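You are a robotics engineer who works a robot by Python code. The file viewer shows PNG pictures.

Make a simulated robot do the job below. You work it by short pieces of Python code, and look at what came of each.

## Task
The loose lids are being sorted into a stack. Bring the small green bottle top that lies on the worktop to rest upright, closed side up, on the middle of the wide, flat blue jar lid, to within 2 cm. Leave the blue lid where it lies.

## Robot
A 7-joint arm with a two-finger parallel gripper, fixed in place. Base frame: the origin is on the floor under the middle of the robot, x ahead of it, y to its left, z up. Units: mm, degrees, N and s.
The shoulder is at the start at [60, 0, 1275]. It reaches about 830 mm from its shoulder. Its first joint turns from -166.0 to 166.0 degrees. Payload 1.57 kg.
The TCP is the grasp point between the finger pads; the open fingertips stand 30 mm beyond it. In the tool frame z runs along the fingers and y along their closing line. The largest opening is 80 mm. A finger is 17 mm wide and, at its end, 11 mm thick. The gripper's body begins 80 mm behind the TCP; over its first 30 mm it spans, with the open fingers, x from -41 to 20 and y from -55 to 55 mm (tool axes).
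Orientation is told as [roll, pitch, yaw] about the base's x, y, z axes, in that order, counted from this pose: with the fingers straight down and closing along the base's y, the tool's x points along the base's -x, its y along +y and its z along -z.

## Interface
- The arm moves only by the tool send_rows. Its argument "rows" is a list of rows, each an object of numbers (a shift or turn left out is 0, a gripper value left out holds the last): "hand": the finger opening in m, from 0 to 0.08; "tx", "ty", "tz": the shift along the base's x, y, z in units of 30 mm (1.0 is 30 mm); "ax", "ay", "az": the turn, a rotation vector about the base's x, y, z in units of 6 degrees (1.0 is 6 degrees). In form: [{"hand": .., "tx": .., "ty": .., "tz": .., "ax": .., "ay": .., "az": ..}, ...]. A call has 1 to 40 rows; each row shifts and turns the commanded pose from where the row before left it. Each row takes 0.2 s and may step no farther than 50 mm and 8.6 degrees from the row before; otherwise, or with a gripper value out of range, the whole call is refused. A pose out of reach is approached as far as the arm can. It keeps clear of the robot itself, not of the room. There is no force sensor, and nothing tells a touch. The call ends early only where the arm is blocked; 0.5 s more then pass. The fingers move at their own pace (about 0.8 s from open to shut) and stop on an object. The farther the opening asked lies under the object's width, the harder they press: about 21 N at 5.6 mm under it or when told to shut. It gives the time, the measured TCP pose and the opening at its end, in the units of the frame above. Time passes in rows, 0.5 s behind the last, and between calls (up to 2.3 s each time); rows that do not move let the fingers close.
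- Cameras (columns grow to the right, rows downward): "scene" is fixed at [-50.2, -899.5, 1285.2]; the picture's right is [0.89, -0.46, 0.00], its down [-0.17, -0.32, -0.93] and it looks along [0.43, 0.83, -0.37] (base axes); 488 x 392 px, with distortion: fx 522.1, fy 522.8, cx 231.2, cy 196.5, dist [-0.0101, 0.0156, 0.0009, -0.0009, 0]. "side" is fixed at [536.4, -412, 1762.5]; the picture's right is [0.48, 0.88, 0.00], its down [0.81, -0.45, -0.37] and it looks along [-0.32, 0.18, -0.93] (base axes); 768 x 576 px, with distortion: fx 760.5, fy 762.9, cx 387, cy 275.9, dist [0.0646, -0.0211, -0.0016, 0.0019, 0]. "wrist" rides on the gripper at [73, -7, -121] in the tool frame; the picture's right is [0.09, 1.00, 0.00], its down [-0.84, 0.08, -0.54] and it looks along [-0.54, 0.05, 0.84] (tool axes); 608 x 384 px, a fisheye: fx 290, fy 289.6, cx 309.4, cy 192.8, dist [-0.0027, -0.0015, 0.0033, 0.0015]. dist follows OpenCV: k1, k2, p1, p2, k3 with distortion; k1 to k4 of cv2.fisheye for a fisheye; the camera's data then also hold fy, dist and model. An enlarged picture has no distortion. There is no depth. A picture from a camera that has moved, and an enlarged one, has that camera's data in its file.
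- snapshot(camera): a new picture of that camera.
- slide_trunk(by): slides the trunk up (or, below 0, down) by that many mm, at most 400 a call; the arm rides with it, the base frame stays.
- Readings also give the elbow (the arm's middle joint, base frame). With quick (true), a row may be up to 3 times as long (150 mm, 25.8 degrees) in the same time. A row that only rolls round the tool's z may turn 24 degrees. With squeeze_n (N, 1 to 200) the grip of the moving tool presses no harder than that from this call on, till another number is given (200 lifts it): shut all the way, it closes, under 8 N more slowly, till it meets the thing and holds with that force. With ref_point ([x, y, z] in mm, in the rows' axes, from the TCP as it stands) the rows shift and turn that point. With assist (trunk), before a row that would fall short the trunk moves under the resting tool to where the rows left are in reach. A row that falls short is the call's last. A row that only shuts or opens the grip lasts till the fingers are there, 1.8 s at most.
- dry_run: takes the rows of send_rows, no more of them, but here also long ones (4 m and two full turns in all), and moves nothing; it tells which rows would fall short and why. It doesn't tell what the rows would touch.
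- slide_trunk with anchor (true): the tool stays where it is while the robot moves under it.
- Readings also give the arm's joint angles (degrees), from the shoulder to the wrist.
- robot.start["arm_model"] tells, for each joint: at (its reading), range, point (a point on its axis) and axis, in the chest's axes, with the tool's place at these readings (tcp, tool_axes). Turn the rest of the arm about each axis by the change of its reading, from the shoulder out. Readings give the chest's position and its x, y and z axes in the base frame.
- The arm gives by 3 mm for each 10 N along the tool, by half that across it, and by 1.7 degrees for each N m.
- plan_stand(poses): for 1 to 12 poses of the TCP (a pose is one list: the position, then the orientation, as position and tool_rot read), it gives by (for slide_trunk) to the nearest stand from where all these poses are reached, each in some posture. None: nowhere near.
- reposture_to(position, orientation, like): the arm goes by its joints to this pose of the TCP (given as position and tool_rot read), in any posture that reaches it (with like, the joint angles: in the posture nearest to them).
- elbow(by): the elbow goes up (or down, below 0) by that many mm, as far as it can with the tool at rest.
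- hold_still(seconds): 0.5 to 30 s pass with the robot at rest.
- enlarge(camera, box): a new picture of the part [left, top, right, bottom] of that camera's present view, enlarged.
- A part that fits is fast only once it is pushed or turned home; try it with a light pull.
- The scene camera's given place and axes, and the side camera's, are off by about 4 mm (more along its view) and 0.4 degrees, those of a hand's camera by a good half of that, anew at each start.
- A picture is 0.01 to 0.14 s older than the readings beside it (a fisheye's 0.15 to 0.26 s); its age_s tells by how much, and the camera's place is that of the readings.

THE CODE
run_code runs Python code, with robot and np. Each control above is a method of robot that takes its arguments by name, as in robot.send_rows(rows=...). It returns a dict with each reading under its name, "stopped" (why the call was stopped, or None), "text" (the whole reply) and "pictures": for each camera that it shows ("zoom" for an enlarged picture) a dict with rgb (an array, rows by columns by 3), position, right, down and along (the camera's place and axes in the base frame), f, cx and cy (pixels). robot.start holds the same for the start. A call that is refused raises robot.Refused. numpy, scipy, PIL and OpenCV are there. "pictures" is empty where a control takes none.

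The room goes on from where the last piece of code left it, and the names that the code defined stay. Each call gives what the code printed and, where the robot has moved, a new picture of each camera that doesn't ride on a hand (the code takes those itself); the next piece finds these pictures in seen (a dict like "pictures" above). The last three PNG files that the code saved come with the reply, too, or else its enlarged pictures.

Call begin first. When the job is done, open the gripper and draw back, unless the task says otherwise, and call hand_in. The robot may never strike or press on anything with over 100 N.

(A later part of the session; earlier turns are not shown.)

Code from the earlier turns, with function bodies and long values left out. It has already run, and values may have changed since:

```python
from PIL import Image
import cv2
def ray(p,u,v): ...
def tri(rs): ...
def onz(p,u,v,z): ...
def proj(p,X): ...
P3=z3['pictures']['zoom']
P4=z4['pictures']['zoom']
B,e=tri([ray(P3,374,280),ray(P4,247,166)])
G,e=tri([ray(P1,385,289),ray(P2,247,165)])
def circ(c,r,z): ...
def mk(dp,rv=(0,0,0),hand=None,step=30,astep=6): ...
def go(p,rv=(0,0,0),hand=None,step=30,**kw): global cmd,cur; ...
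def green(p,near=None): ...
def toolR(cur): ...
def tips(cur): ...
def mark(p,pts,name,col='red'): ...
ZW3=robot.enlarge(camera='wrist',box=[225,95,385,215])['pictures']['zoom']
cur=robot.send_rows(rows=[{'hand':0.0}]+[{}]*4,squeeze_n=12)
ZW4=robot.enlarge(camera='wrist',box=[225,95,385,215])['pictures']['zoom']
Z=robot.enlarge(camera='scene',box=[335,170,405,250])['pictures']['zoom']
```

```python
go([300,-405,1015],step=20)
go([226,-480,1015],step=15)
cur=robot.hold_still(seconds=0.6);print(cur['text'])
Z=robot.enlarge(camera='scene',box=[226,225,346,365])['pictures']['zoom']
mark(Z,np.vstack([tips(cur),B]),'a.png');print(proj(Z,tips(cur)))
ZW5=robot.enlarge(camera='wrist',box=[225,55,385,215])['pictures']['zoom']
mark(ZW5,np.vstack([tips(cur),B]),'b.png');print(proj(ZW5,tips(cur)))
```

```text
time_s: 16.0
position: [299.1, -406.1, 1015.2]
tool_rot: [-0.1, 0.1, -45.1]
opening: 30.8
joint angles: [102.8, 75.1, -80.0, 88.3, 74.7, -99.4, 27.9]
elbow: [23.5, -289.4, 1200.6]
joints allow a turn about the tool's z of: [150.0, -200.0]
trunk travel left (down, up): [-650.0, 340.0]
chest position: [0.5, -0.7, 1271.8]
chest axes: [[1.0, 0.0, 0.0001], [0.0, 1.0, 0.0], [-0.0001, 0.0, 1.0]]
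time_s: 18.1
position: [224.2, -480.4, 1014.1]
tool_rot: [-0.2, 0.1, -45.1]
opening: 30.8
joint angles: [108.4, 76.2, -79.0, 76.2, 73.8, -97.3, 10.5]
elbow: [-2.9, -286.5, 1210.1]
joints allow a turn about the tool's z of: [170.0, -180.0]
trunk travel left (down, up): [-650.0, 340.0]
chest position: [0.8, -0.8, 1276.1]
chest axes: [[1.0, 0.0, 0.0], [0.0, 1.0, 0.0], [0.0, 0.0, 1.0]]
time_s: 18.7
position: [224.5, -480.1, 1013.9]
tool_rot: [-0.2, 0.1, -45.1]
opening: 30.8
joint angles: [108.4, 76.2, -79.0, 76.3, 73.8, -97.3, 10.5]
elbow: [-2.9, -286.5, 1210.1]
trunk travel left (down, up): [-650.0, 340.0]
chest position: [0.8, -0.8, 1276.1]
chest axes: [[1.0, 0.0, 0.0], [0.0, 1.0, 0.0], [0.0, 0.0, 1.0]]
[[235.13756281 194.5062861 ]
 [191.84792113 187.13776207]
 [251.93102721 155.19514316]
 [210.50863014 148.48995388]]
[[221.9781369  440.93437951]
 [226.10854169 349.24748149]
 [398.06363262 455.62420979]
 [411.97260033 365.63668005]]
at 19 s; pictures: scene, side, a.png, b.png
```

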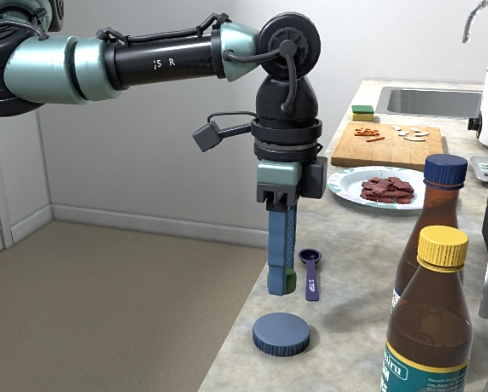

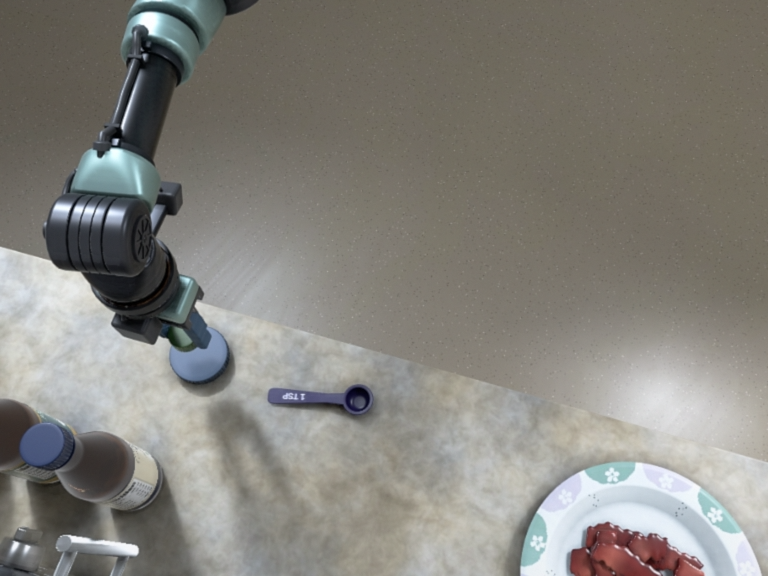

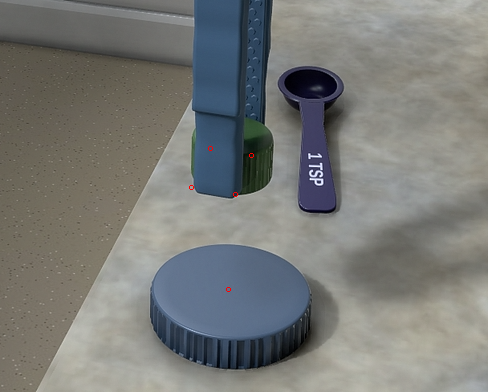

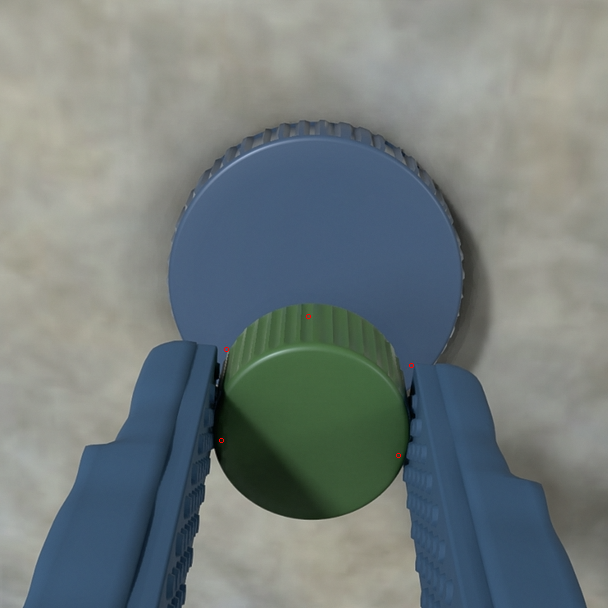

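```python
def fitc(P):
    A=np.c_[2*P[:,0],2*P[:,1],np.ones(len(P))];s=np.linalg.lstsq(A,(P[:,:2]**2).sum(1),rcond=None)[0]
    return s[:2].round(1),np.sqrt(s[2]+s[0]**2+s[1]**2).round(1)
pts=[(169,275),(462,280),(315,137),(180,340),(441,358),(210,178),(420,180)]
for z in (921,925,929):
    print(z,fitc(np.array([onz(ZW5,u,v,z) for u,v in pts])))
gp=[(215,425),(410,440),(312,343),(310,519)]
print('green',fitc(np.array([onz(ZW5,u,v,cur['position'][2]-17) for u,v in gp])),cur['position'])
go([227,-480,967],step=8)
cur=robot.hold_still(seconds=0.6);print(cur['text'])
Z=robot.enlarge(camera='scene',box=[236,280,326,365])['pictures']['zoom']
Image.fromarray(Z['rgb']).save('a.png')
ZW6=robot.enlarge(camera='wrist',box=[225,75,385,235])['pictures']['zoom']
Image.fromarray(ZW6['rgb']).save('b.png')
```

```text
921 (array([ 225.9, -482. ]), np.float64(33.1))
925 (array([ 224.8, -481.1]), np.float64(32.5))
929 (array([ 223.8, -480.2]), np.float64(31.8))
green (array([ 223.7, -479.9]), np.float64(15.5)) [224.5, -480.1, 1013.9]
time_s: 20.4
position: [226.7, -479.0, 967.4]
tool_rot: [-0.2, 0.1, -45.1]
opening: 30.8
joint angles: [108.1, 73.2, -82.7, 74.4, 71.8, -92.5, 9.8]
elbow: [-3.4, -282.0, 1190.2]
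joints allow a turn about the tool's z of: [170.0, -180.0]
trunk travel left (down, up): [-650.0, 340.0]
chest position: [-0.8, 0.2, 1273.1]
chest axes: [[1.0, 0.0, 0.0], [0.0, 1.0, 0.0001], [0.0, -0.0001, 1.0]]
time_s: 21.0
position: [226.7, -479.0, 967.5]
tool_rot: [-0.2, 0.1, -45.1]
opening: 30.8
joint angles: [108.1, 73.2, -82.7, 74.4, 71.8, -92.5, 9.8]
elbow: [-3.4, -282.0, 1190.2]
trunk travel left (down, up): [-650.0, 340.0]
chest position: [-0.8, 0.3, 1273.1]
chest axes: [[1.0, 0.0, 0.0], [0.0, 1.0, 0.0], [0.0, 0.0, 1.0]]
at 21 s; pictures: scene, side, a.png, b.png
```

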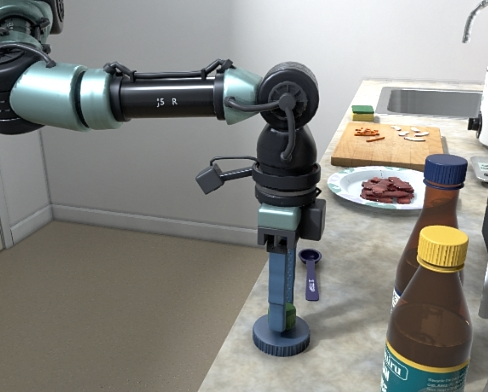

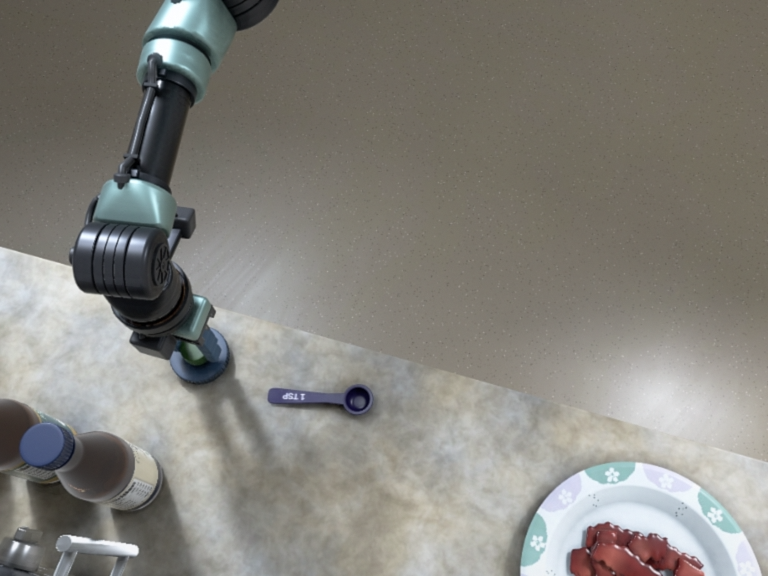

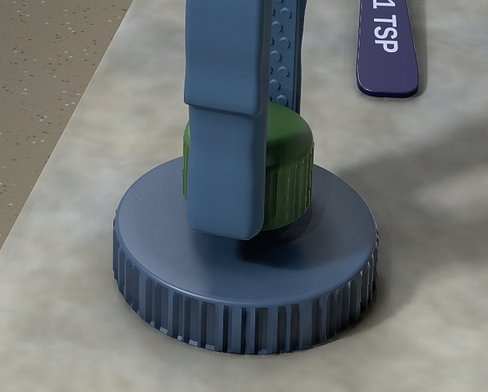

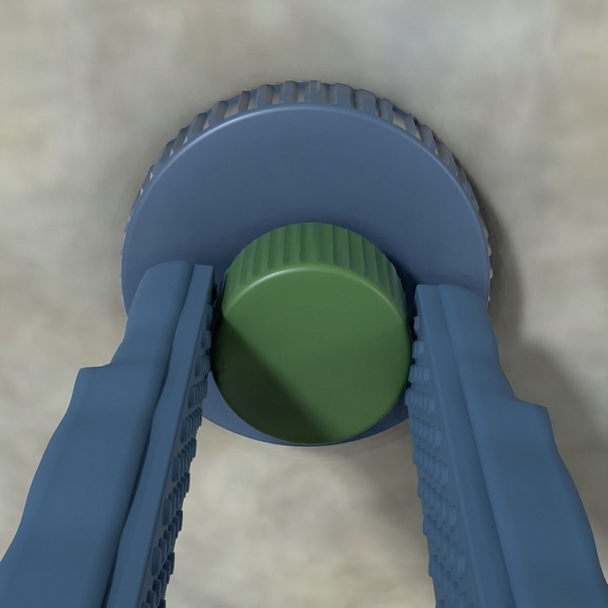

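```python
go([226,-481.5,957.3],step=2)
cur=robot.hold_still(seconds=0.6);print(cur['text'])
Z=robot.enlarge(camera='scene',box=[236,280,326,365])['pictures']['zoom']
Image.fromarray(Z['rgb']).save('a.png')
ZW7=robot.enlarge(camera='wrist',box=[225,75,385,235])['pictures']['zoom']
Image.fromarray(ZW7['rgb']).save('b.png')
```

```text
time_s: 22.2
position: [225.4, -480.7, 959.7]
tool_rot: [-0.1, 0.0, -45.0]
opening: 30.8
joint angles: [108.2, 72.4, -83.0, 73.9, 71.1, -91.7, 9.3]
elbow: [-1.4, -282.8, 1186.3]
joints allow a turn about the tool's z of: [170.0, -180.0]
trunk travel left (down, up): [-650.0, 340.0]
chest position: [-0.2, 0.9, 1273.4]
chest axes: [[1.0, 0.0, 0.0003], [0.0, 1.0, -0.0006], [-0.0003, 0.0006, 1.0]]
time_s: 22.8
position: [225.4, -480.7, 959.6]
tool_rot: [0.0, 0.0, -45.0]
opening: 30.8
joint angles: [108.3, 72.4, -83.0, 73.9, 71.2, -91.7, 9.3]
elbow: [-0.6, -282.2, 1185.8]
trunk travel left (down, up): [-650.0, 340.0]
chest position: [-0.2, 0.9, 1273.3]
chest axes: [[1.0, 0.0, 0.0003], [0.0, 1.0, -0.0006], [-0.0003, 0.0006, 1.0]]
at 23 s; pictures: scene, side, a.png, b.png
```

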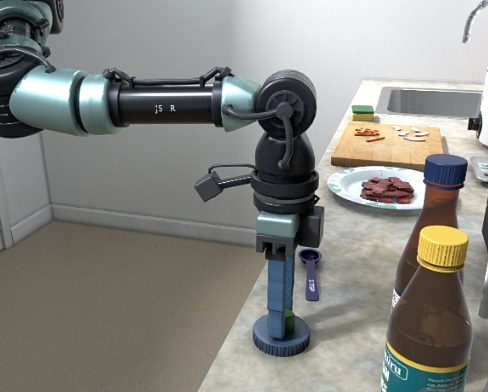

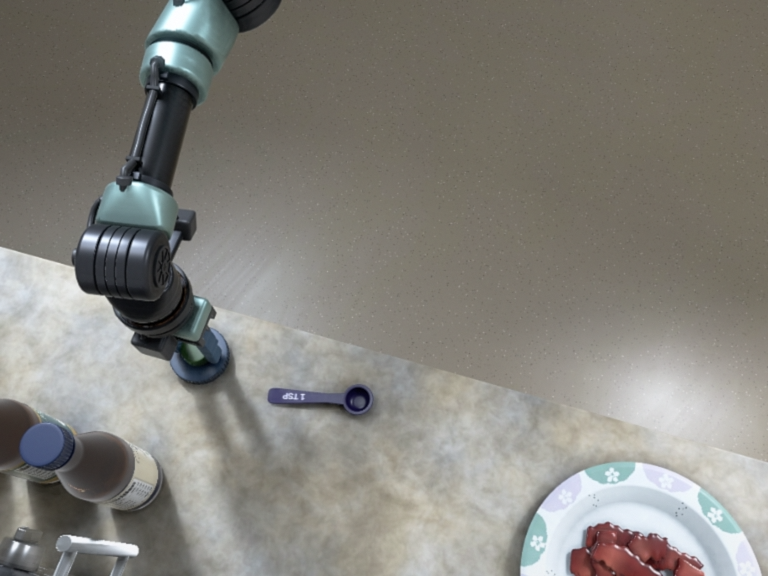

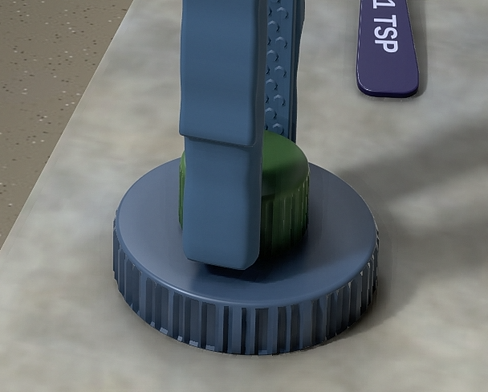

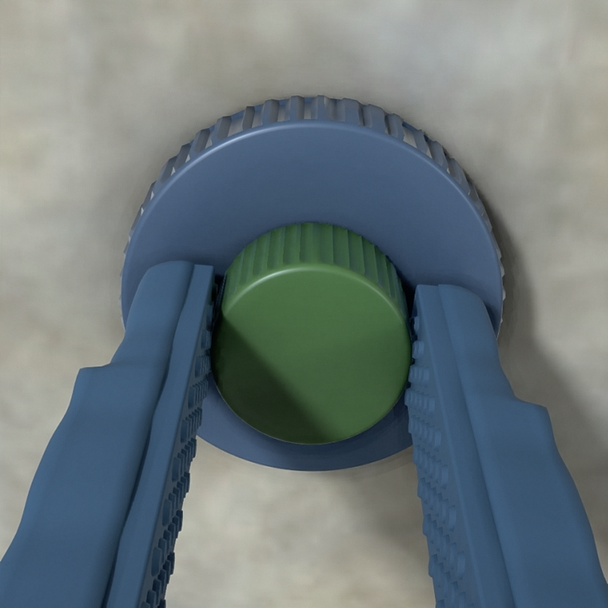

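```python
go([226,-481.5,959],step=2)
cur=robot.send_rows(rows=[{'hand':0.04},{},{'hand':0.055},{},{}]);print(cur['opening'],cur['position'])
go([226,-481.5,1030],step=10)
ZW8=robot.enlarge(camera='wrist',box=[225,35,385,195])['pictures']['zoom']
Image.fromarray(ZW8['rgb']).save('c.png')
go([300,-300,1130],step=25,hand=0.08)
cur=robot.hold_still(seconds=2)
ZA=robot.enlarge(camera='side',box=[150,305,250,405])['pictures']['zoom']
ZB=robot.enlarge(camera='scene',box=[236,295,326,375])['pictures']['zoom']
Image.fromarray(ZA['rgb']).save('a.png');Image.fromarray(ZB['rgb']).save('b.png')
```

```text
time_s: 23.3
position: [225.5, -480.8, 959.7]
tool_rot: [0.0, 0.1, -45.0]
opening: 30.8
joint angles: [108.3, 72.4, -82.9, 73.9, 71.2, -91.8, 9.3]
elbow: [0.4, -282.1, 1187.4]
joints allow a turn about the tool's z of: [170.0, -180.0]
trunk travel left (down, up): [-650.0, 340.0]
chest position: [-0.0, 0.6, 1273.2]
chest axes: [[1.0, 0.0, 0.0001], [0.0, 1.0, -0.0003], [-0.0001, 0.0003, 1.0]]
55.1 [224.8, -480.4, 959.2]
time_s: 27.2
position: [227.4, -480.1, 1029.1]
tool_rot: [-0.1, 0.1, -45.0]
opening: 55.1
joint angles: [108.1, 78.2, -78.5, 76.4, 75.7, -98.3, 11.0]
elbow: [-6.0, -290.1, 1219.6]
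joints allow a turn about the tool's z of: [170.0, -180.0]
trunk travel left (down, up): [-650.0, 340.0]
chest position: [-0.4, 0.1, 1275.7]
chest axes: [[1.0, 0.0, 0.0], [0.0, 1.0, 0.0001], [0.0, -0.0001, 1.0]]
time_s: 29.4
position: [299.7, -298.3, 1131.6]
tool_rot: [-0.2, 0.1, -45.0]
opening: 80.0
joint angles: [106.3, 88.2, -78.7, 111.7, 92.5, -101.3, 50.4]
elbow: [4.8, -297.5, 1297.8]
joints allow a turn about the tool's z of: [120.0, -220.0]
trunk travel left (down, up): [-650.0, 340.0]
chest position: [0.7, -0.4, 1299.6]
chest axes: [[1.0, 0.0, -0.0001], [0.0, 1.0, 0.0001], [0.0001, -0.0001, 1.0]]
at 31 s; pictures: scene, side, c.png, a.png, b.png
```

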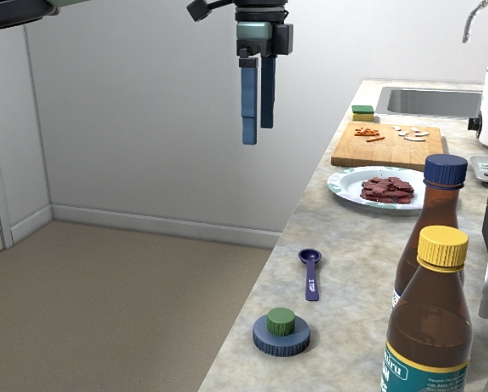

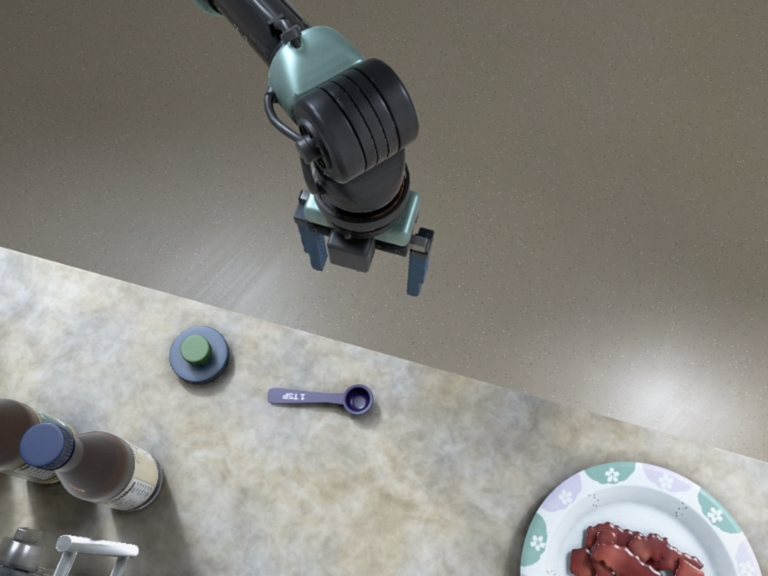

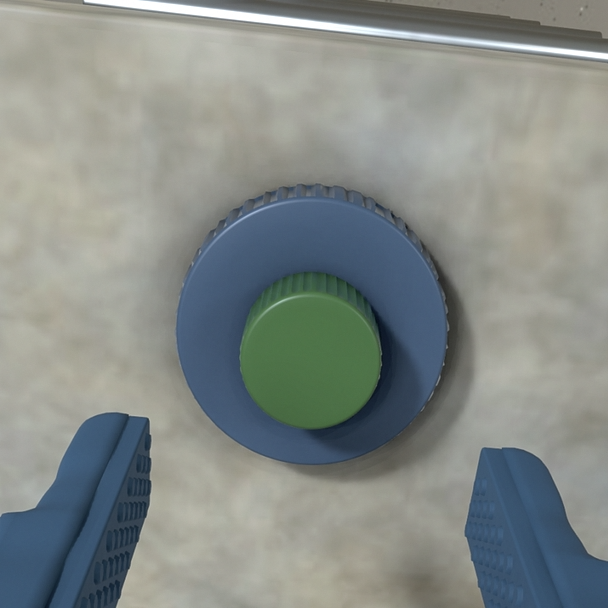

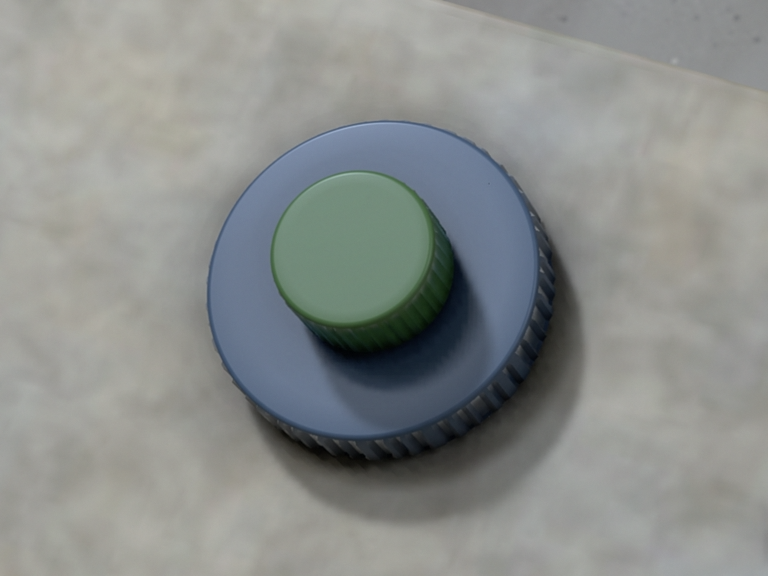

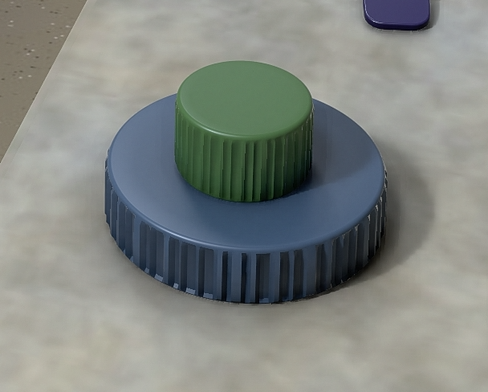

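```python
G2,e=tri([ray(ZA,353,249),ray(ZB,245,99)]);print(G2,e,'offset',(G2-B).round(1))
def sh(a,b,box):
    x0,y0,x1,y1=box
    f=lambda p:cv2.cvtColor(p['rgb'],cv2.COLOR_RGB2GRAY).astype(np.float32)[y0:y1,x0:x1]
    return cv2.phaseCorrelate(f(a),f(b))
print('lid ribs shift px',sh(P4,ZB,(110,225,380,310)),sh(P3,ZA,(230,380,560,470)))
```

```text
[ 225.83994713 -483.85604294  948.46859901] [1.2, 1.2] offset [-0.9  0.6 18.2]
lid ribs shift px ((0.19384349896074582, 0.18929120527418775), 0.9358135294031213) ((-0.34349285621362924, 0.18397582905154763), 0.9460784881497607)
at 31 s; pictures: none, as the robot has not moved
```

Request:
hand_in()

```text
Handed in.
```

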